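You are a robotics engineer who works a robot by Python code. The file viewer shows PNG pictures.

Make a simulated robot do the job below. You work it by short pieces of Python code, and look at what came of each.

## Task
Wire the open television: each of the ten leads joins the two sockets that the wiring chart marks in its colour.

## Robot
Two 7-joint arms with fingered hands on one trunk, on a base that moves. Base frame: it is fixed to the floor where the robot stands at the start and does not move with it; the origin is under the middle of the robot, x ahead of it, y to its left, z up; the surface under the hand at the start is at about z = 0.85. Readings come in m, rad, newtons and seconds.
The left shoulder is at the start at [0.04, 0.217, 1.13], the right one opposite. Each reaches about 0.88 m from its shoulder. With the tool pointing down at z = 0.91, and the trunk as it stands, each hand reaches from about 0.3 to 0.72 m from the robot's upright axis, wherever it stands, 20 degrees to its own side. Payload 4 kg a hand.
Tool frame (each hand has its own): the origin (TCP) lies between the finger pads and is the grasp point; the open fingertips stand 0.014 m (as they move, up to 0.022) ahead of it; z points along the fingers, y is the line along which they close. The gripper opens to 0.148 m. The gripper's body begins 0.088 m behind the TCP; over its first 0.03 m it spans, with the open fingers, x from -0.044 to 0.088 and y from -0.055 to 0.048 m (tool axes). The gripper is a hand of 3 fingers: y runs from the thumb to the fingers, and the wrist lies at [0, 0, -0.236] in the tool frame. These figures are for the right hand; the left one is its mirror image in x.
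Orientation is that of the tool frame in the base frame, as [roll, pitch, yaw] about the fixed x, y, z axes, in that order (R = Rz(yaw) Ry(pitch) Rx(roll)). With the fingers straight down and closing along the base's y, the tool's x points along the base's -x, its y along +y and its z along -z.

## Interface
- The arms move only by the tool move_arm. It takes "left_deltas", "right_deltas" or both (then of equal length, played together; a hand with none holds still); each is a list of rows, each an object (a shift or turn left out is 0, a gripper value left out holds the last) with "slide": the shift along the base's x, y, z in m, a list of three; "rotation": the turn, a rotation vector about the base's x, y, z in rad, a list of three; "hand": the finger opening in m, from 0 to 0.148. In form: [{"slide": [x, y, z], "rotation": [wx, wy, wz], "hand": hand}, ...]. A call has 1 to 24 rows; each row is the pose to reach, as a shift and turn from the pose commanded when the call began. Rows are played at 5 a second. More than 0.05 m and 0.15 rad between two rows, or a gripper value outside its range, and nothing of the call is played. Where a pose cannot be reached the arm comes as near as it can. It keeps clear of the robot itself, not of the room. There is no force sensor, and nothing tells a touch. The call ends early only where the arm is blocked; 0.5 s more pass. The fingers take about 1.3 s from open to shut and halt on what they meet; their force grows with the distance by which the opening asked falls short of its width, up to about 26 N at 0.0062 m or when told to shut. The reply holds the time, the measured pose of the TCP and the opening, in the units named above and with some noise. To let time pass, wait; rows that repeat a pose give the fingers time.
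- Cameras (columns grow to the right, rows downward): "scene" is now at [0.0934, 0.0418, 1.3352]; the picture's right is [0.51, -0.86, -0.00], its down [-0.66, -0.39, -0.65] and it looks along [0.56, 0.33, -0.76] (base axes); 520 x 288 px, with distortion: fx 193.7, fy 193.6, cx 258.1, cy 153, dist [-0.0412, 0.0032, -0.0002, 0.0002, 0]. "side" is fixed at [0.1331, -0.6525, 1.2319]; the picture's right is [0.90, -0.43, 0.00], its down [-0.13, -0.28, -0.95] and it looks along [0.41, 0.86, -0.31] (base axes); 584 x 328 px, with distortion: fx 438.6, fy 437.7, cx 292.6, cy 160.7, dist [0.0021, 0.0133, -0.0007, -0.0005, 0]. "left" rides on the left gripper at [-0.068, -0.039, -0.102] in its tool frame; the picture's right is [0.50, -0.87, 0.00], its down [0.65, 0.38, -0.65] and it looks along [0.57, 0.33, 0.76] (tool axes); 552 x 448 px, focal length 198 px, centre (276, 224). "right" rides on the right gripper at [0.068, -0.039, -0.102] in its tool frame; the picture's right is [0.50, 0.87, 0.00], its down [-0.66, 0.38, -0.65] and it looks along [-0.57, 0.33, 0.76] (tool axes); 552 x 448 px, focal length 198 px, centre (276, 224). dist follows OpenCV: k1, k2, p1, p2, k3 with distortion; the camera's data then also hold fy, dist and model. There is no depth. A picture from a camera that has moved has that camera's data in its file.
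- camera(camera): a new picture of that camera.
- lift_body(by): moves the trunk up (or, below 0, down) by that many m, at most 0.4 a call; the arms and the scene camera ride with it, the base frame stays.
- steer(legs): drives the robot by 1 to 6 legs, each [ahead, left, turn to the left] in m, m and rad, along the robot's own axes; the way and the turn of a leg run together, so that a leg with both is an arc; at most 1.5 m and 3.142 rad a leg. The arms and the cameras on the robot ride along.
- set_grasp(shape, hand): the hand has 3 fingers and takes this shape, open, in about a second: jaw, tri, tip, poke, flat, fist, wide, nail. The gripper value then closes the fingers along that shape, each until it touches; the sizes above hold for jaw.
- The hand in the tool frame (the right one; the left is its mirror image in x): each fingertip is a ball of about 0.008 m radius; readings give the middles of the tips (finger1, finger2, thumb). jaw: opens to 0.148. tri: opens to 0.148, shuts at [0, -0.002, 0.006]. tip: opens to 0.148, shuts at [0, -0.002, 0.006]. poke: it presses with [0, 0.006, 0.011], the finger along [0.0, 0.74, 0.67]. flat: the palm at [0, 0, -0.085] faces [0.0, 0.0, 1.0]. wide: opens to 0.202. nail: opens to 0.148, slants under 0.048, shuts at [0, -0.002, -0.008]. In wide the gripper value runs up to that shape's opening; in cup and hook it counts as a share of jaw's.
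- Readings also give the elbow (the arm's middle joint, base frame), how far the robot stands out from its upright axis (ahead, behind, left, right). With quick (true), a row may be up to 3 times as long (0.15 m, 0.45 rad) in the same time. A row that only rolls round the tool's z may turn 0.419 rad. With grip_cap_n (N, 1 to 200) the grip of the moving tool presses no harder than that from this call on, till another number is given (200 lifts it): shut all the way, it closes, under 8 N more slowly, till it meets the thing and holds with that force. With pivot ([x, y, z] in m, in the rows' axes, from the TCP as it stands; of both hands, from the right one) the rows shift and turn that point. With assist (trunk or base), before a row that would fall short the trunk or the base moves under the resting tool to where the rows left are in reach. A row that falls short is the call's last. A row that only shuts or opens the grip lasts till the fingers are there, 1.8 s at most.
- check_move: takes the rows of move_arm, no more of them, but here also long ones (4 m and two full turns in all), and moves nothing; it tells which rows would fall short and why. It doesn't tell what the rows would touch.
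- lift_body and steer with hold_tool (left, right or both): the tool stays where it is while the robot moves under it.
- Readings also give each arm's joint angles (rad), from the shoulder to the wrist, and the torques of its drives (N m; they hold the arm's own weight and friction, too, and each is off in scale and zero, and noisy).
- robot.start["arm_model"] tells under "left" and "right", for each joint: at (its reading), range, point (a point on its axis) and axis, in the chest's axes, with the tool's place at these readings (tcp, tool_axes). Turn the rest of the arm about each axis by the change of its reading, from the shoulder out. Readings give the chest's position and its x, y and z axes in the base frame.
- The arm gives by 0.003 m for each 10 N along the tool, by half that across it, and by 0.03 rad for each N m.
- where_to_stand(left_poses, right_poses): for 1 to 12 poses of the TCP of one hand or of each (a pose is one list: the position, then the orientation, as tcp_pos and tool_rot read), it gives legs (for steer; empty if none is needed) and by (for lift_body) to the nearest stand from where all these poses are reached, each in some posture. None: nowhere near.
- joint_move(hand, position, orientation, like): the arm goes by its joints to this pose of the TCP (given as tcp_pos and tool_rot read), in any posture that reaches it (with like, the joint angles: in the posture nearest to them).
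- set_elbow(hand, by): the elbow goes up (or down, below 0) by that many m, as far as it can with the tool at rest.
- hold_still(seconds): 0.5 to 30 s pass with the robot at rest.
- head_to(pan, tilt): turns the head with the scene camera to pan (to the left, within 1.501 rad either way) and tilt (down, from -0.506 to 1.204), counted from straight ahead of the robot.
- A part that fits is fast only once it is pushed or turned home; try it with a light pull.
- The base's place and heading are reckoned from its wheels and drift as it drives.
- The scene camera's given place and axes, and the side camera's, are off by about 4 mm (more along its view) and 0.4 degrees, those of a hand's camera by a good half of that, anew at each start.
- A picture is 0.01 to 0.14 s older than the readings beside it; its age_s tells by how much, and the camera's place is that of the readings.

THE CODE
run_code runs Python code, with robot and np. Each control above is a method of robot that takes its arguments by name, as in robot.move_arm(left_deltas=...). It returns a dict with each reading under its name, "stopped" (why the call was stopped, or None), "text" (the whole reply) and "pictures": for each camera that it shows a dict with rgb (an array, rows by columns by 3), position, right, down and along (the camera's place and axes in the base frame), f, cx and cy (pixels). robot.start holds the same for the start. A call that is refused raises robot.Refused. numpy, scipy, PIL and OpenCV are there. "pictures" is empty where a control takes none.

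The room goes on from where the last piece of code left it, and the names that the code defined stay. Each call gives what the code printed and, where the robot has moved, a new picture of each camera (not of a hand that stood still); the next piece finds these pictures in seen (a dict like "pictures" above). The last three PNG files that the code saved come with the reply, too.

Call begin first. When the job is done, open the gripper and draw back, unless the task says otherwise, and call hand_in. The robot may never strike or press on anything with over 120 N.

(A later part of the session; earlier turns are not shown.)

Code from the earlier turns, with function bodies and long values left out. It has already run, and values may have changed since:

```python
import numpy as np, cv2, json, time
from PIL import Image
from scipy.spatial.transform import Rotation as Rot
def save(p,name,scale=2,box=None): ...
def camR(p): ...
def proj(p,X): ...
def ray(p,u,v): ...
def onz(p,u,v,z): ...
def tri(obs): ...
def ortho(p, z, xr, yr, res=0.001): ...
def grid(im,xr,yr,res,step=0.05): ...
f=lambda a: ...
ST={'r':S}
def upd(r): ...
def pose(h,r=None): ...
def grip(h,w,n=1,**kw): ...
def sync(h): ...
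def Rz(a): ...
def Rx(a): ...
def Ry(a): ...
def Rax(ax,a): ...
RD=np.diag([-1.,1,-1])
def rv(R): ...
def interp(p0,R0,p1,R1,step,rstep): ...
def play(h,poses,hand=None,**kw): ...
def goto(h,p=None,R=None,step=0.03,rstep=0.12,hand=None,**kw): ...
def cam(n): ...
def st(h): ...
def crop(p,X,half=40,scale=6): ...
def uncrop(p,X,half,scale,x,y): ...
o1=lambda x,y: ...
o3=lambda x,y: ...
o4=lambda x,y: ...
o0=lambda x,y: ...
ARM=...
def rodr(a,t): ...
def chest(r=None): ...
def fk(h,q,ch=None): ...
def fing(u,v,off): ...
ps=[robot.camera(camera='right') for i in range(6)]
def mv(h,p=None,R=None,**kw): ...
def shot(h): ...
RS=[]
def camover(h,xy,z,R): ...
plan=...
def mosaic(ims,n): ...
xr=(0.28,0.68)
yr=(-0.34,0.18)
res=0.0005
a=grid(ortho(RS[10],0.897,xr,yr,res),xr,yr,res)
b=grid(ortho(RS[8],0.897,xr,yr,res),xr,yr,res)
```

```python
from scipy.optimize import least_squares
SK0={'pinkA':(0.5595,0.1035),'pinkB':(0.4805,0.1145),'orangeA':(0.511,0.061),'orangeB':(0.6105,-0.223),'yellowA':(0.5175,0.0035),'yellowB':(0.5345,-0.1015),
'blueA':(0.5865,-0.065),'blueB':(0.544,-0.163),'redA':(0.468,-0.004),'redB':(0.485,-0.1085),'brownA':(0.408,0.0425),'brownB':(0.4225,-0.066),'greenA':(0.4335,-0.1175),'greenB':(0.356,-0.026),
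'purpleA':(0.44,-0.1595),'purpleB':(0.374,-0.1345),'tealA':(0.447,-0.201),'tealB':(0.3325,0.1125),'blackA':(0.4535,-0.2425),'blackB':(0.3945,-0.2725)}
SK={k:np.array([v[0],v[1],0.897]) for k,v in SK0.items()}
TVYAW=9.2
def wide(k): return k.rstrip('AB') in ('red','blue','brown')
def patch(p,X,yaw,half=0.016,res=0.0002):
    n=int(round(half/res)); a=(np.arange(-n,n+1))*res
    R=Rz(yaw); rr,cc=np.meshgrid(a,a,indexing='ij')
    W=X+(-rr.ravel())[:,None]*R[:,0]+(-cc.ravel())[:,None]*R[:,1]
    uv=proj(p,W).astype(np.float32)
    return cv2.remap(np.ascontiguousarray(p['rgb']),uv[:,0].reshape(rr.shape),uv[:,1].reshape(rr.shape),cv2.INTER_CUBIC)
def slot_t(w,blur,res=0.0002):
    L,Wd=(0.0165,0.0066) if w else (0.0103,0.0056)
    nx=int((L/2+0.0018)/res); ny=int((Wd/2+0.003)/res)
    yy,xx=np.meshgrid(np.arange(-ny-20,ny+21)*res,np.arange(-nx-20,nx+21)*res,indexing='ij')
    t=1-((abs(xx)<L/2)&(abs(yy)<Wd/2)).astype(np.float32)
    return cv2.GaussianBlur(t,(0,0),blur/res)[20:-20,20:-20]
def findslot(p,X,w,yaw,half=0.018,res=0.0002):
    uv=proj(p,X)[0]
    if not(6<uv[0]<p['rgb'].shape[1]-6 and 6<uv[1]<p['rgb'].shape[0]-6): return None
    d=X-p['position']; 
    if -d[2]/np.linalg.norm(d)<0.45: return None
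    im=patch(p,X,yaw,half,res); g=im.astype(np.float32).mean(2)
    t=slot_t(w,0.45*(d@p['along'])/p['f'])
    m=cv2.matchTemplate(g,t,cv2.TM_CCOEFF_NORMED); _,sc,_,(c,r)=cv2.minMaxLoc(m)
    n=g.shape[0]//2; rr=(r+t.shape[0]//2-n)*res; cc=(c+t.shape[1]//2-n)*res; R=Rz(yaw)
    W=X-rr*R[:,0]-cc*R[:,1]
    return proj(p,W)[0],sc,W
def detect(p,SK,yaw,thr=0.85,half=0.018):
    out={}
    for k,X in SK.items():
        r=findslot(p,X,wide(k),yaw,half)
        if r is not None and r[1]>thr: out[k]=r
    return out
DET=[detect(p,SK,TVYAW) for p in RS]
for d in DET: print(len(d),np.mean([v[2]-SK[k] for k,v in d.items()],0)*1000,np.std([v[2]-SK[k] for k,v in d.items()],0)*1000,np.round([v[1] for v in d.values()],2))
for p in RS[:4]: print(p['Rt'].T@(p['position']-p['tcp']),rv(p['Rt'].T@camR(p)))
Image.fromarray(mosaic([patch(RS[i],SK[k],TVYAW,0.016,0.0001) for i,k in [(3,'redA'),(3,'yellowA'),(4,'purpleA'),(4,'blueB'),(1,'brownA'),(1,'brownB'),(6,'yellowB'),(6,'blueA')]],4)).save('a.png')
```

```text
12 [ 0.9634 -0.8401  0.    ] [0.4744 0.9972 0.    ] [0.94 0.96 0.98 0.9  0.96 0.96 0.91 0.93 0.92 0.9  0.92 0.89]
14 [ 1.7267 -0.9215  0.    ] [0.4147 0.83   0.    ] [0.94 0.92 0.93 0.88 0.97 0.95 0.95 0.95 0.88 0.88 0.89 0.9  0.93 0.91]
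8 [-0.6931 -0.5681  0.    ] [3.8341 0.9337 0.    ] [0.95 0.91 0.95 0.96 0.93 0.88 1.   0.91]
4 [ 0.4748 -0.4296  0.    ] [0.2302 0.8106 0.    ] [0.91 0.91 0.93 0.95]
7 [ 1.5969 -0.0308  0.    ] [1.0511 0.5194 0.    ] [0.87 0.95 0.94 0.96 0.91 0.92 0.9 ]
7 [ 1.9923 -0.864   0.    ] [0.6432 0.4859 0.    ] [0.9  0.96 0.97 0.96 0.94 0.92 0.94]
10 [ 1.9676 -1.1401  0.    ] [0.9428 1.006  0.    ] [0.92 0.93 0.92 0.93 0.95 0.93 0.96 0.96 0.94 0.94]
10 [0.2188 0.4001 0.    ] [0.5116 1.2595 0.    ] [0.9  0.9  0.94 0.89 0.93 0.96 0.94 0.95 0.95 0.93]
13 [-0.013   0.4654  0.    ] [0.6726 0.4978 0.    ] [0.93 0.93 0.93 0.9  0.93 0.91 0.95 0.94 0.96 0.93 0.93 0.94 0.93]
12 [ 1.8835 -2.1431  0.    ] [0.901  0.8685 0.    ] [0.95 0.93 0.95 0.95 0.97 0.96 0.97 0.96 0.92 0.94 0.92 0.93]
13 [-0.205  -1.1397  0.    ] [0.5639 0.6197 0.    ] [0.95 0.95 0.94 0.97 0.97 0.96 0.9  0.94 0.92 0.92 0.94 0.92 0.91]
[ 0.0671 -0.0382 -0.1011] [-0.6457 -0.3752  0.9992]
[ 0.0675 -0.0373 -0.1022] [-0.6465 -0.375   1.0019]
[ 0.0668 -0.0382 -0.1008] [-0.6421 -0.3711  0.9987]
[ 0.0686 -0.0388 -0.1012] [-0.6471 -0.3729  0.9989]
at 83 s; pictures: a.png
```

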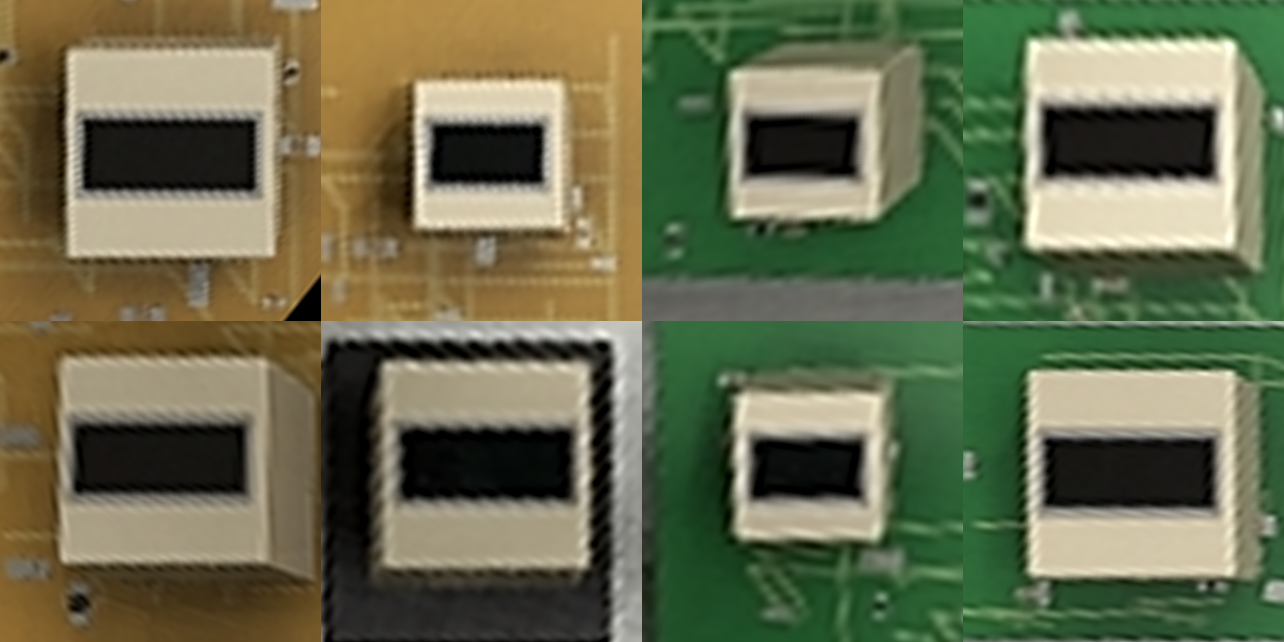

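```python
def slot_t(w,blur,res=0.0002):
    L,Wd=(0.0178,0.0075) if w else (0.0117,0.0066)
    nx=int((L/2+0.0012)/res); ny=int((Wd/2+0.003)/res)
    yy,xx=np.meshgrid(np.arange(-ny-20,ny+21)*res,np.arange(-nx-20,nx+21)*res,indexing='ij')
    t=1-((abs(xx)<L/2)&(abs(yy)<Wd/2)).astype(np.float32)
    return cv2.GaussianBlur(t,(0,0),blur/res)[20:-20,20:-20]
DET=[detect(p,SK,TVYAW,half=0.014) for p in RS]
names=list(SK)
def withpose(p,pos,R,**kw):
    q=dict(p); q['position']=pos; q['right'],q['down'],q['along']=R[:,0],R[:,1],R[:,2]; q.update(kw); return q
def RV(v): return Rot.from_rotvec(v).as_matrix()
CT={'right':(np.array([0.068,-0.039,-0.102]),RV([-0.6455,-0.3735,0.9995]))}
def ba(src,free=False,sig=(0.0005,0.002)):
    def cams(x):
        out=[]
        for i,p in enumerate(RS):
            if src=='cam': pos,R=p['position'],camR(p)
            else: pos,R=p['tcp']+p['Rt']@CT['right'][0],p['Rt']@CT['right'][1]
            pos=pos+R@x[:3]; R=R@RV(x[3:6])
            if free: e=x[69+6*i:75+6*i]; pos=pos+e[:3]; R=RV(e[3:])@R
            out.append(withpose(p,pos,R,cx=276+x[6],cy=224+x[7],f=198.4+x[8]))
        return out
    def fun(x):
        X=x[9:69].reshape(20,3); r=[]
        for c,d in zip(cams(x),DET):
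            ks=list(d); r.append((proj(c,X[[names.index(k) for k in ks]])-np.array([d[k][0] for k in ks])).ravel()/0.2)
        r.append((x[6:9]-[-0.5,-0.5,0])/0.3)
        r.append((X[:,2]-X[:,2].mean())/0.002)
        if free: e=x[69:].reshape(-1,6); r.append((e[:,:3]/sig[0]).ravel()); r.append((e[:,3:]/sig[1]).ravel())
        return np.concatenate(r)
    x0=np.concatenate([np.zeros(9),np.array([SK[k] for k in names]).ravel(),np.zeros(6*len(RS) if free else 0)])
    s=least_squares(fun,x0,loss='soft_l1',x_scale='jac'); n=2*sum(len(d) for d in DET)
    print(src,free,'rms px',np.sqrt(np.mean(s.fun[:n]**2))*0.2,'med',np.median(abs(s.fun[:n]))*0.2,'mount',s.x[:9]*[1e3,1e3,1e3,1,1,1,1,1,1])
    if free: print(s.x[69:].reshape(-1,6)*1000)
    return s.x
xa=ba('cam'); xb=ba('tcp'); xc=ba('cam',True); xd=ba('tcp',True)
for k,X in zip(names,xc[9:69].reshape(20,3)): print(k,X,Rz(TVYAW).T@X)
```

```text
cam False rms px 0.5287194595323662 med 0.2522928006744536 mount [-0.6057 -1.914  -1.5119 -0.0117  0.0027 -0.0028 -0.5303  1.1789  1.4485]
tcp False rms px 0.5107796353938122 med 0.22904385435890617 mount [-0.8979 -0.6762  0.399   0.0026  0.0009  0.0014 -1.3348 -0.6386  0.4776]
cam True rms px 0.04832922409052191 med 0.03417916142762323 mount [-0.6739 -1.0509  0.2931 -0.0009  0.0031 -0.0022 -0.5881 -0.4396  0.1479]
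[[-0.003  -0.3579  0.0124  0.0599  0.2656 -0.5586]
 [-0.97   -0.4786  0.1092  1.0961  1.3948  0.0584]
 [-0.6179  0.2709  1.0023 -0.2993 -0.417  -1.2742]
 [ 0.1897 -0.042  -0.1945 -0.5017 -0.6542 -1.1872]
 [-0.1343  0.1803 -0.9236 -0.1388  0.4059  0.9534]
 [-0.1579  0.4324 -0.0017  0.0923 -0.0873 -0.0572]
 [ 0.0975 -0.1268  1.2268 -0.3576  0.9168 -0.204 ]
 [ 0.4798 -0.0615  0.3502 -0.4848 -0.1955  0.6318]
 [ 0.3958 -0.1807 -0.8127 -1.0432 -1.6433  0.9498]
 [-0.1942  0.3597 -0.0555  0.7128  0.305   0.9903]
 [ 0.5432  0.0057 -0.2349 -1.7067 -1.8162  0.0777]]
tcp True rms px 0.05107931410561698 med 0.03452961457102788 mount [-0.1849 -0.8956  0.1852  0.0005  0.002   0.0014 -0.4864 -0.5624 -0.0353]
[[ 0.4758  0.2222 -0.6421 -0.4298 -1.7674  0.1797]
 [ 0.1331 -0.0807  0.6418  0.3667 -0.2847 -1.5866]
 [ 0.2801 -0.052   0.1689 -0.087  -0.3907  0.8666]
 [-0.2667 -0.393  -0.4659 -1.6181  0.0923 -0.0152]
 [ 0.3831  0.1561 -0.2616 -0.052  -0.6414  1.0756]
 [-0.172   0.1927  0.4096  0.6762  0.2849 -0.6573]
 [ 0.4956 -0.6044  0.311  -0.5367  0.5794  0.8519]
 [ 0.0503  0.7839 -0.5413  1.9654 -0.3115 -1.0831]
 [-0.4251  0.1516 -0.2008 -0.7067  0.6449  0.4589]
 [-0.3676 -0.2747  0.1367 -0.1972  0.9788 -0.6514]
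 [-0.6942 -0.0321  0.2941  1.2064  2.5011 -0.0951]]
pinkA [0.5603 0.1028 0.8961] [0.5695 0.0119 0.8961]
pinkB [0.4806 0.112  0.8962] [0.4923 0.0338 0.8962]
orangeA [0.5113 0.0593 0.8963] [ 0.5142 -0.0232  0.8963]
orangeB [ 0.6128 -0.2235  0.8961] [ 0.5691 -0.3185  0.8961]
yellowA [0.5185 0.0027 0.8962] [ 0.5122 -0.0802  0.8962]
yellowB [ 0.5354 -0.1021  0.896 ] [ 0.5121 -0.1864  0.896 ]
blueA [ 0.5874 -0.0652  0.896 ] [ 0.5694 -0.1582  0.896 ]
blueB [ 0.5453 -0.1633  0.8961] [ 0.5121 -0.2484  0.8961]
redA [ 0.469  -0.0053  0.8961] [ 0.4621 -0.0802  0.8961]
redB [ 0.4859 -0.11    0.8957] [ 0.462  -0.1862  0.8957]
brownA [0.4085 0.0427 0.8961] [ 0.4101 -0.0231  0.8961]
brownB [ 0.4231 -0.0664  0.896 ] [ 0.4071 -0.1332  0.896 ]
greenA [ 0.4345 -0.1182  0.8959] [ 0.41   -0.1862  0.8959]
greenB [ 0.3559 -0.0266  0.8959] [ 0.347  -0.0832  0.8959]
purpleA [ 0.4412 -0.1597  0.896 ] [ 0.41   -0.2282  0.896 ]
purpleB [ 0.3733 -0.1352  0.8959] [ 0.3469 -0.1932  0.8959]
tealA [ 0.4478 -0.2012  0.896 ] [ 0.4099 -0.2702  0.896 ]
tealB [0.3337 0.1117 0.8961] [0.3473 0.0569 0.8961]
blackA [ 0.4545 -0.2428  0.8961] [ 0.4098 -0.3123  0.8961]
blackB [ 0.3956 -0.2737  0.896 ] [ 0.3468 -0.3334  0.896 ]
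at 83 s; pictures: none, as the robot has not moved
```

```python
SK={k:X.copy() for k,X in zip(names,xc[9:69].reshape(20,3))}
for k in SK: SK[k][2]=0.896
MOUNT={'right':dict(cam=xc[:6].copy(),tcp=xd[:6].copy())}
def calib(p):
    h=p['h']; m=MOUNT[h]
    R1=camR(p); p1=p['position']+R1@m['cam'][:3]; R1=R1@RV(m['cam'][3:])
    R2=p['Rt']@CT[h][1]; p2=p['tcp']+p['Rt']@CT[h][0]+R2@m['tcp'][:3]; R2=R2@RV(m['tcp'][3:])
    R=RV(rv(R2@R1.T)/2)@R1
    return withpose(p,(p1+p2)/2,R,cx=275.5,cy=223.5,f=198.4)
def refine(p,sig=(0.0006,0.002),half=0.012,thr=0.88,verbose=False,skip=()):
    d=detect(p,{k:v for k,v in SK.items() if k not in skip},TVYAW,thr,half); ks=list(d)
    if not ks: 
        q=dict(p); q['nref']=0; return q
    X=np.array([SK[k] for k in ks]); uv=np.array([d[k][0] for k in ks]); R0=camR(p)
    mk=lambda x:withpose(p,p['position']+x[:3],RV(x[3:])@R0)
    def fun(x,w): return np.concatenate([((proj(mk(x),X)-uv)*w[:,None]).ravel()/0.12,x[:3]/sig[0],x[3:]/sig[1]])
    w=np.ones(len(ks)); x=np.zeros(6)
    for it in range(4):
        x=least_squares(fun,x,args=(w,),x_scale=1e-3).x
        e=np.linalg.norm(proj(mk(x),X)-uv,axis=1); w=1/np.sqrt(1+(e/(1.0 if it==0 else 0.25))**2)**(1 if it==0 else 2)
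    q=mk(x); q['nref']=int((e<0.4).sum()); q['corr']=x
    if verbose: print('refine n',q['nref'],'of',len(ks),'corr',np.round(x*1000,1),'e',np.round(e,2))
    return q
RP=[]
for xy,z,R in [((0.64,-0.06),1.02,Rz(0)@RD),((0.66,-0.10),1.02,Rz(40)@RD),((0.70,-0.11),1.02,Rz(80)@RD),((0.73,-0.04),1.02,Rz(130)@RD)]:
    r=mv('right',camover('right',xy,z,R),R,step=0.04,rstep=0.14); upd(robot.hold_still(seconds=0.5)); st('right'); RP.append(refine(calib(shot('right')),verbose=True))
save(mosaic([p['rgb'][:260] for p in RP],2),'a.png',1.6)
```

```text
!! off right err [-0.0839 -0.0166  0.0563] 0.16885649675991157
right hand out of reach, approached as far as the arm can: row 6 (row 6: the arm is stretched; short by 0.03 m and 0.052 rad)
right joints allow a turn about the tool's z of: [1.92, -4.363]
right tcp [ 0.6239 -0.0375  0.9743] z [-0.155  -0.0043 -0.9879] y [ 0.0643  0.9978 -0.0144] w 0.0188 q [1.724, -0.168, -1.841, 0.264, -1.977, 2.225, 1.274] err [-0.2  0.1  0. ]
refine n 6 of 7 corr [ 0.8  0.3 -0.6  0.1 -1.4  2.4] e [0.25 0.08 0.09 0.04 0.06 0.21 0.42]
!! off right err [-0.0579 -0.0104  0.0514] 0.7145626657748679
right hand out of reach, approached as far as the arm can: row 1 (row 1: the arm is stretched; short by 0.008 m and 0.07 rad)
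right joints allow a turn about the tool's z of: [1.92, -4.189]
right tcp [ 0.6292 -0.0368  0.9695] z [-0.1396 -0.0061 -0.9902] y [ 0.0027  1.     -0.0065] w 0.0188 q [1.714, -0.215, -1.937, 0.159, -1.901, 2.218, 1.154] err [0.1 0.  0.1]
refine n 5 of 5 corr [ 0.4 -0.   0.2 -0.9 -1.4  2.4] e [0.19 0.04 0.17 0.06 0.23]
!! off right err [-0.0358 -0.0017  0.04  ] 1.0779278957958338
right hand out of reach, approached as far as the arm can: row 3 (row 3: the arm is stretched; short by 0.005 m and 0.07 rad)
right joints allow a turn about the tool's z of: [2.094, -4.014]
right tcp [ 0.6375 -0.0379  0.9578] z [-0.1024 -0.0211 -0.9945] y [-0.3167  0.9484  0.0125] w 0.0188 q [1.707, -0.194, -1.908, 0.223, -1.902, 2.129, 0.92] err [-0.1  0.1 -0.2]
refine n 6 of 6 corr [ 1.2  1.   0.1  0.  -1.5  1.6] e [0.17 0.11 0.14 0.05 0.17 0.11]
right tcp [ 0.6561 -0.012   0.9174] z [-0.0042 -0.0022 -1.    ] y [-0.7669 -0.6418  0.0046] w 0.0188 q [1.653, -0.206, -1.909, 0.279, -1.81, 1.883, -0.829] err [-0.3147  0.9777 -0.6   ]
refine n 3 of 3 corr [ 0.7  0.4 -0.3  0.6 -1.1 -0.4] e [0.03 0.08 0.04]
at 94 s; pictures: scene, right, side, a.png
```

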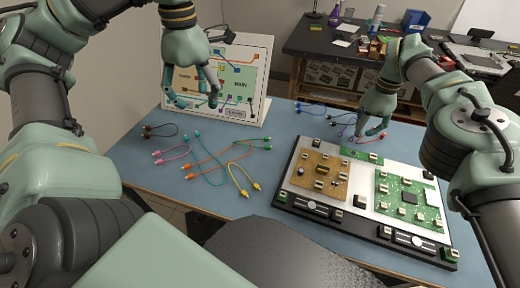

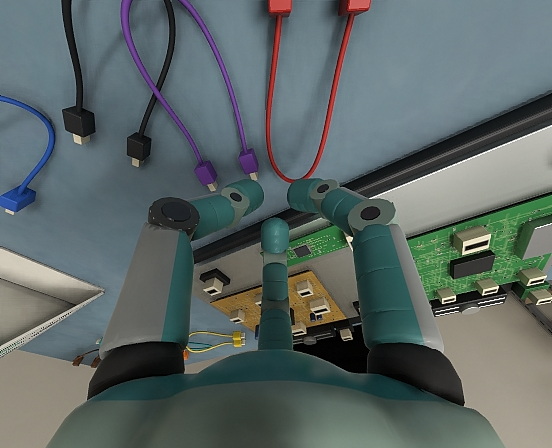

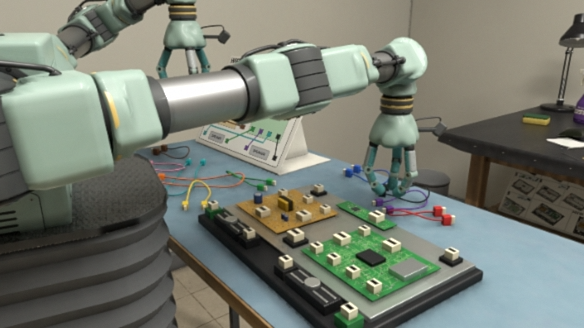

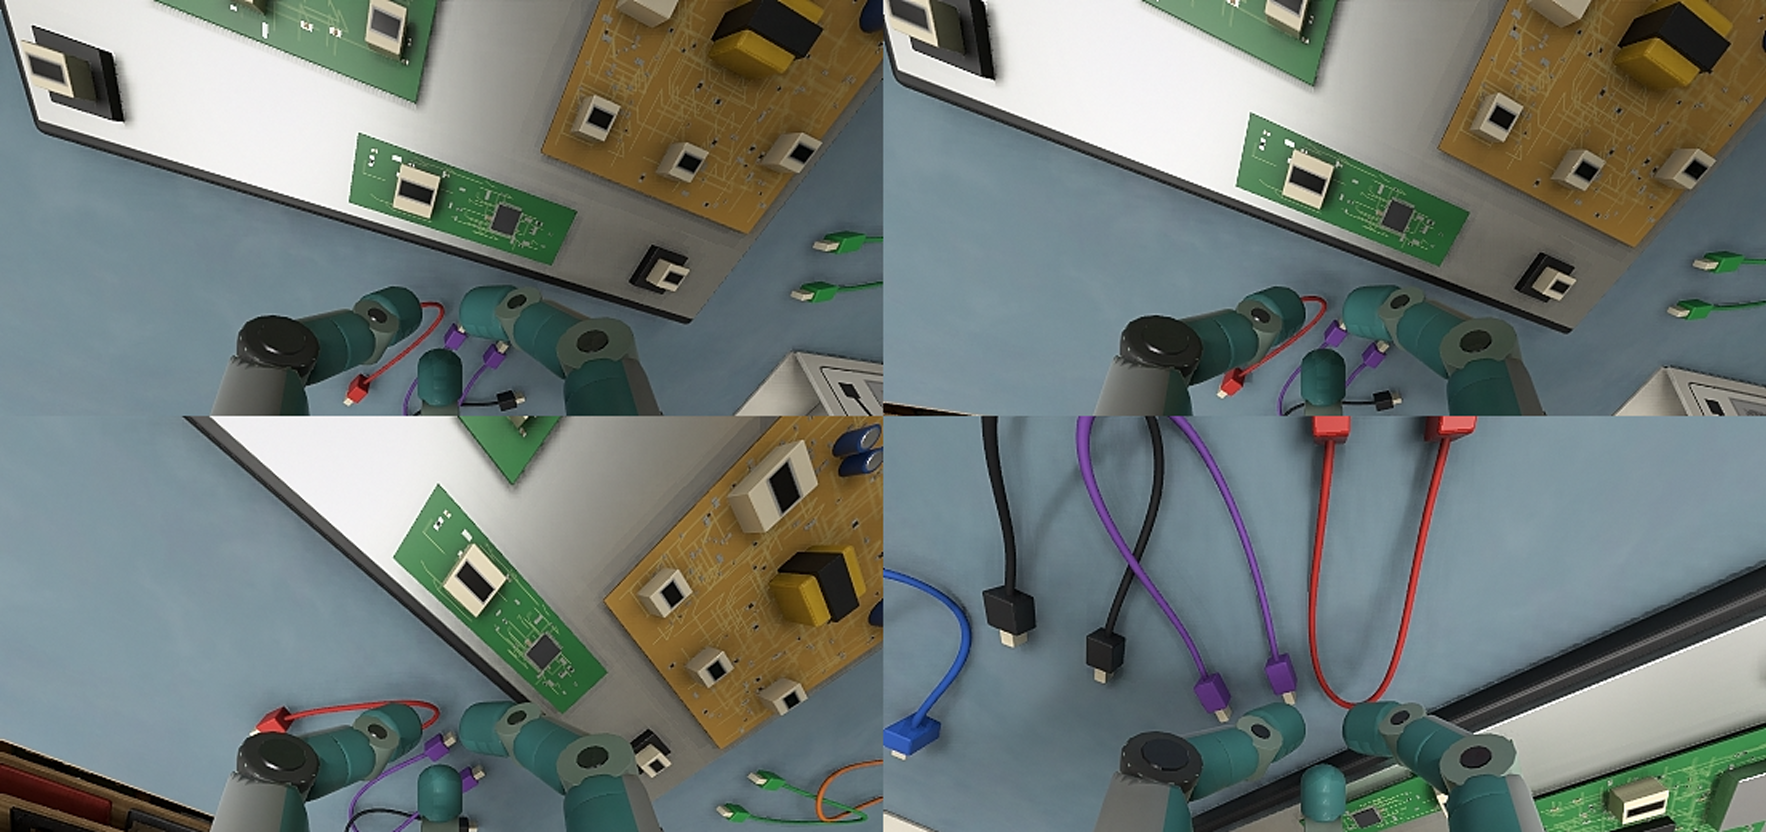

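```python
def ik(h,p,R,q0,ch=None,iters=60,pref=None):
    a=ARM[h]; q=np.array(q0,float); ch=ch or chest(); p=p+np.array([-0.005,0,0.002])
    lo,hi=a['lo']+0.02,a['hi']-0.02
    for it in range(iters):
        pp,RR,pts,axs=fk(h,q,ch); e=np.concatenate([p-pp,0.25*rv(R@RR.T)])
        if np.linalg.norm(e)<2e-4: break
        J=np.vstack([np.cross(axs,pp-pts).T,0.25*axs.T]); n=np.linalg.norm(e); e=e*min(1,0.08/n)
        w=np.ones(7)
        for _ in range(3):
            Jw=J*w; dq=w*(Jw.T@np.linalg.solve(Jw@Jw.T+1e-4*np.eye(6),e))
            bad=((q+dq<lo)|(q+dq>hi))&(w>0)
            if not bad.any(): break
            w[bad]=0
        q=np.clip(q+dq,lo,hi)
    return q,np.linalg.norm(e) if it<iters-1 else n
def chk(h,poses):
    p0,R0=pose(h)
    rows=[{'slide':(np.array(p)-p0).tolist(),'rotation':rv(R@R0.T).tolist()} for p,R in poses]
    return robot.check_move(**{h+'_deltas':rows})['text']
r=mv('right',[0.60,-0.08,0.98],Rz(130)@RD)
for p,R in [([0.70,-0.06,0.925],Ry(-25)@Rz(150)@RD),([0.72,-0.04,0.92],Ry(-25)@Rz(90)@RD),([0.73,-0.06,0.92],Ry(-25)@Rz(20)@RD),([0.72,-0.02,0.93],Ry(-30)@Rz(-30)@RD)]:
    q,e=ik('right',np.array(p),R,ST['r']['right_joint angles']); print(q,e); print(chk('right',[(p,R)]))
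    if e<1e-3:
        r=mv('right',p,R,step=0.04,rstep=0.14); upd(robot.hold_still(seconds=0.5)); st('right'); RP.append(refine(calib(shot('right')),verbose=True))
save(mosaic([p['rgb'][:260] for p in RP[4:]],2),'a.png',1.6)
```

```text
[ 1.7175  0.1877 -1.8496  1.1234 -2.0836  1.362  -0.4289] 3.1384873267914164e-06
every row is in reach
right fingertips at the last pose, as now bent (base frame): [[0.71, -0.076, 0.924], [0.687, -0.06, 0.913], [0.71, -0.045, 0.924]]
right tcp [ 0.6991 -0.0614  0.9263] z [ 0.4266  0.0055 -0.9044] y [-0.4491 -0.8667 -0.2171] w 0.0188 q [1.728, 0.204, -1.85, 1.15, -2.084, 1.354, -0.419] err [-0.9 -1.4  1.3]
refine n 1 of 1 corr [ 0.3  0.3 -0.5  1.4 -1.2  0.2] e [0.02]
[ 1.6349  0.0979 -1.7168  0.9305 -2.1835  1.433   0.4862] 0.00018386283573518355
every row is in reach
right fingertips at the last pose, as now bent (base frame): [[0.715, -0.054, 0.91], [0.716, -0.023, 0.911], [0.739, -0.039, 0.921]]
right tcp [ 0.7205 -0.0396  0.918 ] z [ 0.421  0.003 -0.907] y [-0.907  -0.0017 -0.421 ] w 0.0188 q [1.641, 0.105, -1.723, 0.937, -2.173, 1.424, 0.487] err [ 0.5  0.4 -2. ]
refine n 1 of 1 corr [ 0.6  0.4 -0.4  0.4 -1.4 -0.9] e [0.01]
[ 1.5728  0.1237 -1.5632  0.895  -2.3269  1.5087  1.6006] 4.384886706542926e-06
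every row is in reach
right fingertips at the last pose, as now bent (base frame): [[0.717, -0.056, 0.909], [0.744, -0.047, 0.921], [0.738, -0.076, 0.918]]
right tcp [ 0.7303 -0.0591  0.9208] z [ 0.4219 -0.0019 -0.9066] y [-0.3093  0.9397 -0.1459] w 0.0188 q [1.583, 0.127, -1.573, 0.902, -2.32, 1.508, 1.607] err [0.3 0.9 0.8]
[ 1.526   0.0968 -1.4577  1.0225 -2.5559  1.581   2.5846] 1.1690616499137988e-05
every row is in reach
right fingertips at the last pose, as now bent (base frame): [[0.715, -0.005, 0.921], [0.738, -0.022, 0.934], [0.715, -0.036, 0.921]]
right tcp [ 0.7191 -0.019   0.9298] z [ 0.4979  0.0039 -0.8672] y [0.4318 0.8661 0.2518] w 0.0188 q [1.525, 0.106, -1.452, 1.033, -2.557, 1.583, 2.583] err [-0.9  1.  -0.2]
at 105 s; pictures: scene, right, side, a.png
```

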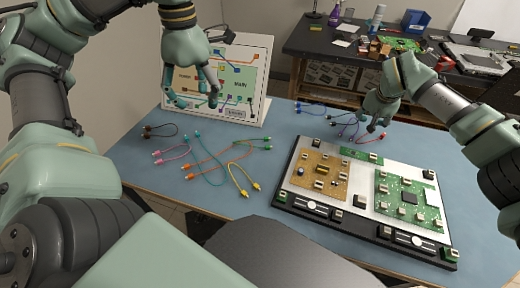

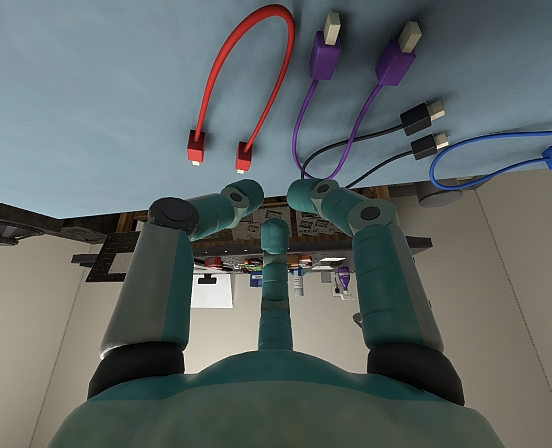

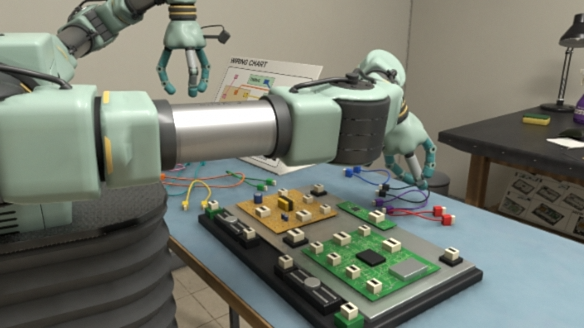

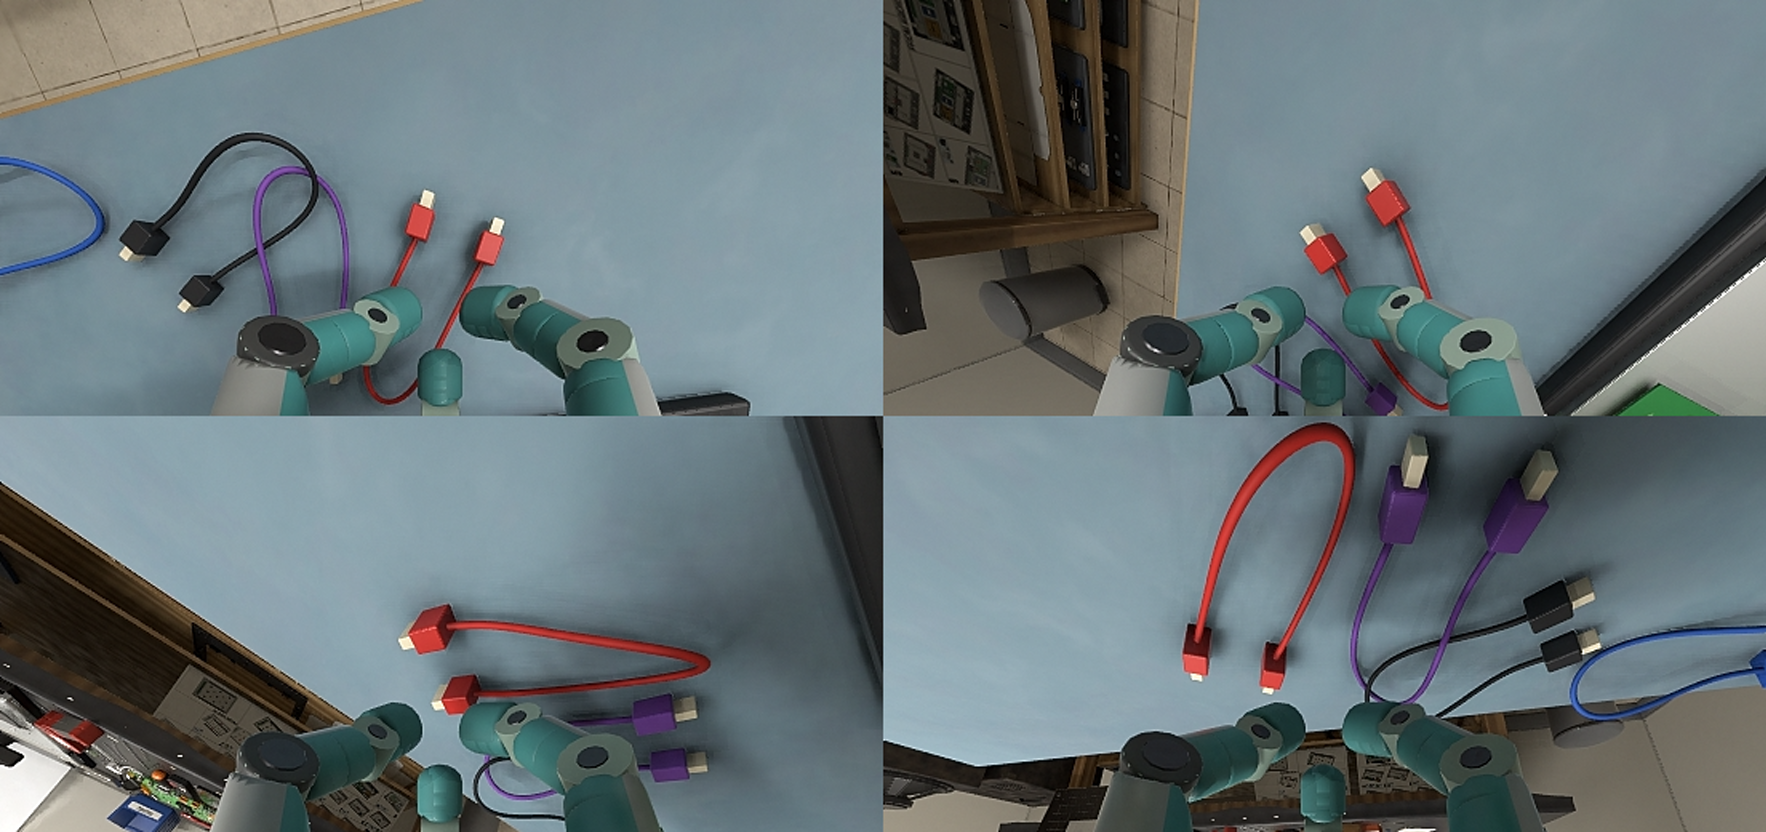

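```python
from scipy.ndimage import map_coordinates, gaussian_filter
DIM={False:np.array([0.017,0.015,0.012,0.009,0.0095,0.005]),True:np.array([0.018,0.021,0.012,0.009,0.016,0.006])}  # L,W,T, l,w,t
SG=np.array([[i,j,k] for i in(-1,1) for j in(-1,1) for k in(-1,1)],float)
EDG=[(a,b) for a in range(8) for b in range(a+1,8) if abs(SG[a]-SG[b]).sum()==2]
def boxes(dim): return [(np.zeros(3),dim[:3]/2),(np.array([dim[0]/2+dim[3]/2,0,0]),dim[3:]/2)]
def hitbox(o,P,c,hs):
    d=P-o; d=np.where(abs(d)<1e-12,1e-12,d); t0=(c-hs-o)/d; t1=(c+hs-o)/d
    tn=np.minimum(t0,t1).max(1); tf=np.maximum(t0,t1).min(1); return (tn<tf)&(tn<1-1e-4)
def fingercaps(p):
    caps=[]
    for tips,tcp,Rt in p.get('hands',[(p['tips'],p['tcp'],p['Rt'])] if 'tips' in p else []):
        for t in tips:
            rr=np.hypot(t[0],t[1]); e=np.array([t[0],t[1],0])/max(rr,1e-6); z=np.array([0,0,1.])
            k=np.clip((rr-0.015)/0.065,0,1); ang=np.radians(45*(1-k)) if t[2]>-0.003 else np.radians(72)
            dip=t+0.022*(np.sin(ang)*e-np.cos(ang)*z); pip=e*(0.046+0.03*k)-0.043*z; mcp=e*0.039-0.091*z
            for a,b,r in [(t,dip,0.0086),(dip,pip,0.009),(pip,mcp,0.012)]: caps.append((tcp+Rt@a,tcp+Rt@b,r))
    return caps
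def occluded(p,W,grow=0.0006):
    o=p['position']; occ=np.zeros(len(W),bool); d=W-o; L=np.linalg.norm(d,axis=1); d=d/L[:,None]
    for a,b,r in fingercaps(p):
        C=a+np.linspace(0,1,8)[:,None]*(b-a)-o; s=d@C.T; dd=(C*C).sum(1)-s*s
        occ|=((dd<(r+grow)**2)&(s<L[:,None]+0.002)&(s>0)).any(1)
    for a,b,r in p.get('occ',[]):
        C=a+np.linspace(0,1,12)[:,None]*(b-a)-o; s=d@C.T; dd=(C*C).sum(1)-s*s
        occ|=((dd<r**2)&(s<L[:,None])&(s>0)).any(1)
    return occ
def edgesamples(p,c,R,dim,ds=0.0008,nose=True):
    o=R.T@(p['position']-c); bx=boxes(dim); out=[]
    for bi,(bc,hs) in enumerate(bx):
        if bi==1 and not nose: continue
        for a,b in EDG:
            ax=int(np.argmax(abs(SG[a]-SG[b]))); oth=[i for i in range(3) if i!=ax]
            cs=[((o-bc)[i]*SG[a][i]-hs[i])/np.linalg.norm(o) for i in oth]; vis=[x>0 for x in cs]
            if not any(vis): continue
            if bi==1 and ax!=0 and SG[a][0]<0: continue
            if all(vis) and min(cs)<0.15: continue
            n=max(2,int(2*hs[ax]/ds)); s=np.linspace(-1,1,n+4)[2:-2] if n>5 else np.linspace(-0.5,0.5,n)
            U=np.tile(SG[a],(len(s),1)); U[:,ax]=s; Pp=bc+U*hs
            ok=~hitbox(o,Pp,*bx[1-bi])
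            for u in U[ok]: out.append(np.r_[bi,u,ax,all(vis)])
    out=np.array(out).reshape(-1,6)
    if len(out): out=out[~occluded(p,edgepts(out,c,R,dim))]
    return out
def edgepts(E,c,R,dim):
    bx=boxes(dim); nb=E[:,0:1]>0.5
    return c+(np.where(nb,bx[1][0]+E[:,1:4]*bx[1][1],E[:,1:4]*bx[0][1]))@R.T
def fimg(p):
    if '_f' not in p: p['_f']=gaussian_filter(np.sqrt(p['rgb'].astype(np.float32)+10)*12,(0.5,0.5,0))
    return p['_f']
def samp(im,uv):
    sh=uv.shape[:-1]; uv=uv.reshape(-1,2).astype(np.float32)
    return np.stack([map_coordinates(im[...,k],[uv[:,1],uv[:,0]],order=1,mode='nearest') for k in range(im.shape[2])],-1).reshape(*sh,-1)
def edgemeas(p,c,R,dim,rng,nose=True):
    E=edgesamples(p,c,R,dim,nose=nose)
    if len(E)==0: return None
    W=edgepts(E,c,R,dim); uv=proj(p,W); t=proj(p,W+R.T[E[:,4].astype(int)]*1e-4)-uv; tl=np.linalg.norm(t,axis=1); t/=tl[:,None]+1e-12; n=np.stack([-t[:,1],t[:,0]],1)
    H,Wd=p['rgb'].shape[:2]; ins=(uv[:,0]>3)&(uv[:,0]<Wd-4)&(uv[:,1]>3)&(uv[:,1]<H-4)
    s=np.arange(-rng,rng+0.01,0.125); im=fimg(p); Q=uv[:,None]+s[None,:,None]*n[:,None]
    g=np.linalg.norm(sum(samp(im,Q+0.5*n[:,None]+k*t[:,None])-samp(im,Q-0.5*n[:,None]+k*t[:,None]) for k in(-0.7,0,0.7))/3,axis=2)
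    gw=g*np.exp(-0.5*(s/(rng*0.9))**2); i=gw.argmax(1); ar=np.arange(len(i))
    for _ in range(4): i=np.clip(i+(g[ar,np.clip(i+1,0,len(s)-1)]>g[ar,i]).astype(int)-(g[ar,np.clip(i-1,0,len(s)-1)]>g[ar,i]).astype(int),0,len(s)-1)
    gm=g[ar,i]; ok=ins&(i>0)&(i<len(s)-1)&(gm>5)
    w=np.minimum(gm/20,1)*np.where(E[:,5]>0.5,0.6,1)*np.minimum(1,np.sqrt(tl*8))
    return E[ok],Q[ar,i][ok],n[ok],w[ok],len(E)
def edgefit(ps,c,R,dim,rngs=(3,2,1.5,1.25),fitdim=False,freecam=0,prior=(0.003,0.2),nose=True,table=None,verbose=False):
    c=np.array(c,float); c0=c.copy(); R0=R.copy(); dim=dim.copy(); ps=list(ps); offs=np.zeros((len(ps),3)); cov=None
    for rng in rngs:
        M=[edgemeas(withpose(p,p['position']+o,camR(p),_f=fimg(p)),c,R,dim,rng,nose) for p,o in zip(ps,offs)]
        def un(x): return c+x[:3]*1e-3,RV(x[3:6]*0.1)@R,dim+(x[6:12]*1e-3 if fitdim else 0),offs+(x[12:].reshape(-1,3)*1e-3 if freecam else 0)
        def fun(x):
            cc,RR,dd,oo=un(x); r=[]
            for p,m,o in zip(ps,M,oo):
                if m is None or len(m[0])==0: continue
                e=((proj(p,edgepts(m[0],cc,RR,dd)-o)-m[1])*m[2]).sum(1); k=rng*0.25
                r.append(m[3]*np.sign(e)*k*np.sqrt(np.log1p((e/k)**2))/0.5)
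            r+=[(cc-c0)/prior[0],rv(RR@R0.T)/prior[1],x[6:12]*0.1]
            if freecam: r.append(oo.ravel()/freecam)
            if table is not None:
                k=1+int(abs(RR[2,2])>abs(RR[2,1])); r.append([RR[2,0]/0.01,RR[2,3-k]/0.01,(cc[2]-dd[k]/2-table[0])/table[1]])
            return np.concatenate(r)
        s=least_squares(fun,np.zeros(12+(3*len(ps) if freecam else 0)),max_nfev=12); c,R,dim,offs=un(s.x)
    cov=np.linalg.inv(s.jac.T@s.jac+1e-9*np.eye(len(s.x))); q=[]
    for p,m,o in zip(ps,M,offs):
        if m is None or len(m[0])==0: q.append(0); continue
        e=((proj(p,edgepts(m[0],c,R,dim)-o)-m[1])*m[2]).sum(1); q.append((abs(e)<0.45).sum()/m[4])
    return dict(c=c,R=R,dim=dim,offs=offs,q=np.array(q),sd=np.sqrt(np.diag(cov))[:6]*[1,1,1,5.73,5.73,5.73],n=[0 if m is None else m[4] for m in M])
def overlay(p,c,R,dim,half=30,scale=7,off=0,extra=(),draw=True):
    u,v=proj(p,c+R[:,0]*0.004-off)[0]
    M=np.array([[scale,0,-(u-half)*scale],[0,scale,-(v-half)*scale]],float)
    im=cv2.warpAffine(np.ascontiguousarray(p['rgb']),M,(int(2*half*scale),int(2*half*scale)),flags=cv2.INTER_CUBIC)
    E=edgesamples(p,c-off,R,dim)
    if len(E) and draw:
        for e,uv in zip(E,proj(p,edgepts(E,c,R,dim)-off)):
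            cv2.circle(im,tuple(np.round((uv-[u-half,v-half])*scale).astype(int).tolist()),1,(0,255,255) if e[0]<0.5 else (255,0,255),-1)
    for X,col in extra:
        for uv in proj(p,X): cv2.circle(im,tuple(np.round((uv-[u-half,v-half])*scale).astype(int).tolist()),1,col,-1)
    return im
def lying(yaw,edge):
    return Rz(yaw)@(Rx(90) if edge else np.eye(3))
g=lambda x,y:((x%883.2+0.5)/1.6-0.5,(y%416+0.5)/1.6-0.5)
r1=tri([(RP[4],*g(421,220)),(RP[5],*g(1326,253)),(RP[6],*g(461,693)),(RP[7],*g(1273,665))]); print(r1)
r2=tri([(RP[4],*g(489,247)),(RP[5],*g(1388,203)),(RP[6],*g(433,629)),(RP[7],*g(1196,650))]); print(r2)
p1=tri([(RP[3],*g(1281,673)),(RP[6],*g(653,714)),(RP[7],*g(1402,505))]); print(p1)
p2=tri([(RP[3],*g(1212,693)),(RP[6],*g(669,765)),(RP[7],*g(1516,516))]); print(p2)
ims=[]
for c,yaw,w,ps in [(r1[0],-10,True,RP[4:8]),(r2[0],-10,True,RP[4:8]),(p1[0],175,False,[RP[3],RP[6],RP[7],RP[2]])]:
    F=edgefit(ps,c,lying(yaw,True),DIM[w],rngs=(4,3,2,2,1.5,1.25),fitdim=True,freecam=0.0006); print(F)
    ims+=[overlay(p,F['c'],F['R'],F['dim'],36,5,o) for p,o in zip(ps,F['offs'])]
Image.fromarray(mosaic(ims,4)).save('a.png')
```

```text
(array([ 0.7539, -0.0481,  0.858 ]), [array([-1.,  1.]), array([ 0.2, -1.5]), array([-0.1,  0.3]), array([0.1, 0.2])])
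(array([ 0.7398, -0.0867,  0.8598]), [array([-1.4,  0.7]), array([ 1.1, -1.5]), array([-0.5, -0.1]), array([0.5, 0.6])])
(array([0.6737, 0.0077, 0.855 ]), [array([-0.2, -0. ]), array([ 0.3, -0.1]), array([-0.3,  0.3])])
(array([0.6767, 0.0484, 0.8554]), [array([-0.3, -0.2]), array([0.5, 0.1]), array([-0.6,  0.1])])
{'c': array([ 0.7528, -0.0483,  0.8596]), 'R': array([[ 0.9478,  0.0147, -0.3185],
       [-0.3183, -0.0161, -0.9479],
       [-0.019 ,  0.9998, -0.0106]]), 'dim': array([0.0153, 0.0191, 0.0113, 0.0082, 0.0158, 0.0058]), 'offs': array([[ 0.0002,  0.0006,  0.0002],
       [-0.    , -0.0004, -0.0006],
       [-0.0002, -0.    ,  0.0002],
       [ 0.0001, -0.0002,  0.0001]]), 'q': array([0.529 , 0.9301, 0.9087, 0.7639]), 'sd': array([0.4531, 0.3315, 0.6993, 0.4032, 0.4844, 0.3554]), 'n': [155, 186, 208, 144]}
{'c': array([ 0.7399, -0.0866,  0.8594]), 'R': array([[ 0.9453, -0.0207, -0.3254],
       [-0.3248,  0.0293, -0.9453],
       [ 0.0291,  0.9994,  0.021 ]]), 'dim': array([0.0149, 0.0196, 0.011 , 0.0079, 0.0159, 0.0053]), 'offs': array([[-0.0001,  0.0009,  0.0002],
       [-0.0005, -0.0007, -0.0002],
       [ 0.0004, -0.0002, -0.0003],
       [ 0.0002,  0.0001,  0.0003]]), 'q': array([0.7219, 0.6236, 0.7783, 0.7286]), 'sd': array([0.4215, 0.3093, 0.7099, 0.2948, 0.4256, 0.3293]), 'n': [151, 178, 212, 140]}
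{'c': array([0.6736, 0.0073, 0.856 ]), 'R': array([[-0.9967,  0.0131,  0.0803],
       [ 0.0804,  0.0033,  0.9968],
       [ 0.0128,  0.9999, -0.0043]]), 'dim': array([0.0156, 0.013 , 0.0116, 0.0082, 0.0093, 0.0049]), 'offs': array([[ 0.0001,  0.0001,  0.0001],
       [-0.0001,  0.0001,  0.0001],
       [ 0.0003,  0.0001, -0.0001],
       [-0.0002, -0.0002, -0.0002]]), 'q': array([0.7128, 0.7877, 0.7861, 0.8674]), 'sd': array([0.3419, 0.4332, 0.7166, 0.4947, 0.4873, 0.2823]), 'n': [188, 146, 201, 181]}
at 105 s; pictures: a.png
```

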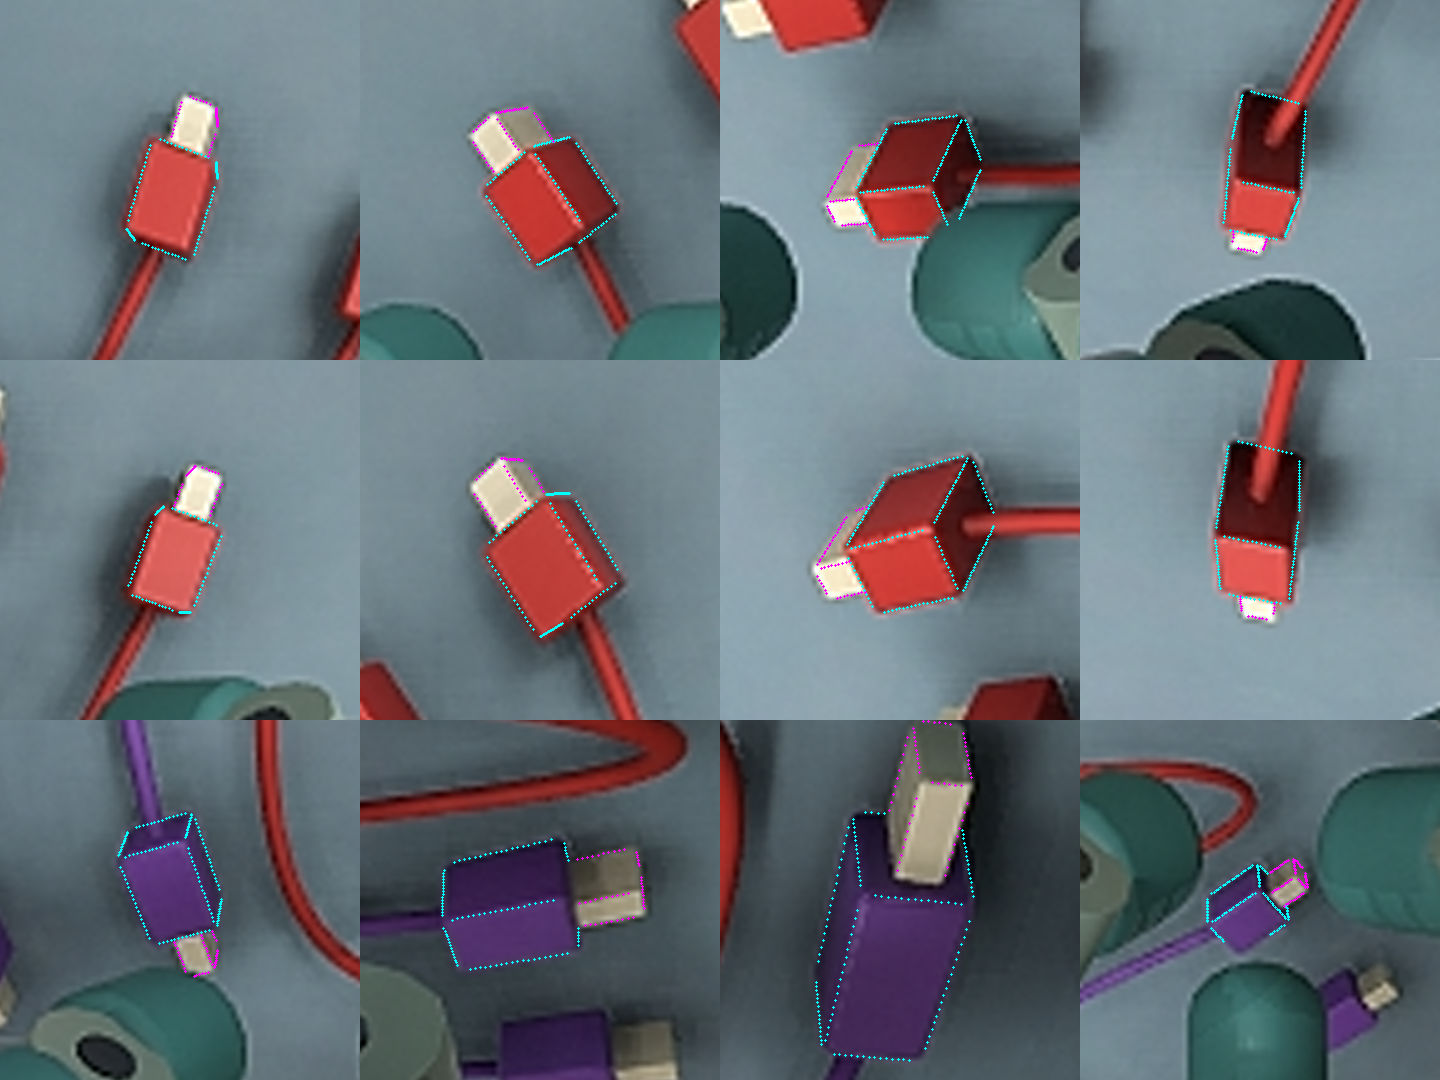

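```python
DIM={False:np.array([15.6,13.5,11.6,8.2,9.6,4.9])*1e-3,True:np.array([15.6,19.5,11.6,8.2,15.7,5.8])*1e-3}
def fimg(p):
    if '_f' not in p: p['_f']=gaussian_filter(p['rgb'].astype(np.float32),(0.5,0.5,0))
    return p['_f']
for p in RP: p.pop('_f',None)
ZT=0.8495
def toolR(h,z,t,third='thumb'):
    z=z/np.linalg.norm(z); t=t-z*(t@z); t/=np.linalg.norm(t); y=-t; R=np.stack([np.cross(y,z),y,z],1)
    sg=1 if h=='right' else -1
    return R@Rz({'thumb':0,'f1':-120*sg,'f2':120*sg}[third])
def plugaxes(F,w):
    R=F['R']; a=R[:,0]; k=1 if abs(R[2,1])>abs(R[2,2]) else 2; u=R[:,k]*np.sign(R[2,k]); full=[0,0.020 if w else 0.014,0.012]
    return a,u,full[k]/2,full[3-k]/2
def grasppose(h,F,w,th=50,ac=-0.005,uc=0.003,third='thumb'):
    a,u,H,Wd=plugaxes(F,w); s,c=np.sin(np.radians(th)),np.cos(np.radians(th))
    z=a*s-u*c; t=a*c+u*s; R=toolR(h,z,t,third); rs=(Wd+0.0075)/0.866
    return F['c']+a*ac+u*uc+t*rs/2-z*0.005,R
FR2=edgefit(RP[4:8],r2[0],lying(-19,True),DIM[True],freecam=0.0006); print(FR2)
for third in ['thumb','f1']:
    p,R=grasppose('right',FR2,True,third=third); print(third,p,R.T@(FR2['R'][:,0]*0.64+np.array([0,0,0.766])),ik('right',p,R,ST['r']['right_joint angles']))
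    print(chk('right',[(p+[0,0,0.05],R),(p,R)]))
p,R=grasppose('right',FR2,True,third='thumb')
print(np.round(fk('right',ik('right',p,R,ST['r']['right_joint angles'])[0])[2],3))
```

```text
{'c': array([ 0.7407, -0.0864,  0.8576]), 'R': array([[ 0.9477, -0.0419, -0.3164],
       [-0.3164,  0.0068, -0.9486],
       [ 0.0419,  0.9991, -0.0068]]), 'dim': array([0.0156, 0.0195, 0.0116, 0.0082, 0.0157, 0.0058]), 'offs': array([[ 0.0005,  0.0007,  0.0002],
       [-0.    , -0.0008,  0.0005],
       [-0.0002, -0.0005, -0.0003],
       [-0.0003,  0.0006, -0.0004]]), 'q': array([0.3333, 0.625 , 0.8318, 0.726 ]), 'sd': array([0.3546, 0.3086, 0.5135, 0.2837, 0.4385, 0.2708]), 'n': [159, 168, 220, 146]}
thumb [ 0.7366 -0.0851  0.8696] [-0.0052 -1.0183  0.0229] (array([ 1.6163,  0.1106, -2.0919,  1.2352, -2.7424,  1.3511,  1.4772]), np.float64(2.4442178188137193e-05))
every row is in reach
right fingertips at the last pose, as now bent (base frame): [[0.732, -0.1, 0.859], [0.742, -0.071, 0.86], [0.752, -0.092, 0.881]]
f1 [ 0.7366 -0.0851  0.8696] [0.8844 0.5046 0.0229] (array([ 1.0979, -0.0923,  0.7324,  0.2392, -2.6655,  0.317 ,  2.9337]), np.float64(0.20722991864221546))
right hand would fall short: row 1, 2 (row 1: joint 5, 7 at its end (1 is at the shoulder); short by 0.054 m and 1.868 rad; another posture of the arm reaches the last pose; with assist the robot looks for a place from which the rows are in reach)
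right fingertips at the last pose, as now bent (base frame): [[0.752, -0.092, 0.88], [0.731, -0.1, 0.859], [0.741, -0.071, 0.86]]
[[ 0.039 -0.147  1.133]
 [ 0.039 -0.217  1.133]
 [ 0.148 -0.229  1.138]
 [ 0.405 -0.231  1.135]
 [ 0.471 -0.174  1.101]
 [ 0.554 -0.027  1.015]
 [ 0.596 -0.041  0.982]]
at 105 s; pictures: scene, side
```

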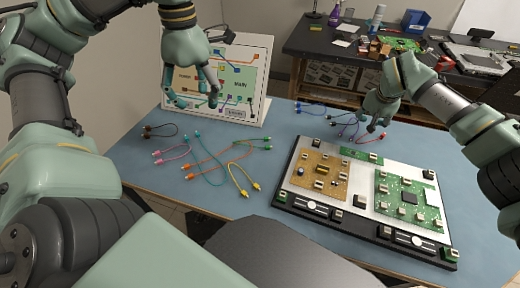

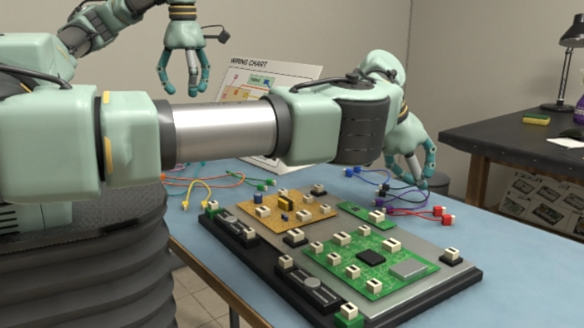

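```python
def fimg(p):
    if '_f' not in p: p['_f']=gaussian_filter(np.sqrt(p['rgb'].astype(np.float32)+30)*16,(0.5,0.5,0))
    return p['_f']
for p in RP: p.pop('_f',None)
FR2=edgefit(RP[4:8],r2[0],lying(-19,True),DIM[True],freecam=0.0006,table=(ZT,0.0005)); print(FR2['c'],FR2['q'])
pg,Rg=grasppose('right',FR2,True,third='thumb')
def look(h,ref=True,settle=0.5,**kw):
    if settle: upd(robot.hold_still(seconds=settle))
    p=calib(shot(h)); return refine(p,**kw) if ref else p
r=mv('right',pg+[0,0,0.06],Rg,hand=0.03); r=mv('right',pg+[0,0,0.025],Rg); 
v=look('right',False); st('right')
F=edgefit([v],FR2['c'],FR2['R'],DIM[True],table=(ZT,0.0005)); print(F['c'],F['q'],F['R'][:,0])
Image.fromarray(overlay(v,F['c'],F['R'],F['dim'],60,6)).save('a.png')
```

```text
[ 0.7401 -0.0862  0.8588] [0.586  0.6766 0.9224 0.7534]
right tcp [ 0.7379 -0.0815  0.8978] z [ 0.7255 -0.2499 -0.6413] y [-0.6076  0.2052 -0.7673] w 0.0289 q [1.653, 0.115, -2.051, 1.223, -2.669, 1.372, 1.386] err [1.3334 3.4346 1.8066]
[ 0.7392 -0.0854  0.8591] [0.9091] [ 0.9499 -0.3127  0.0001]
at 110 s; pictures: scene, right, side, a.png
```

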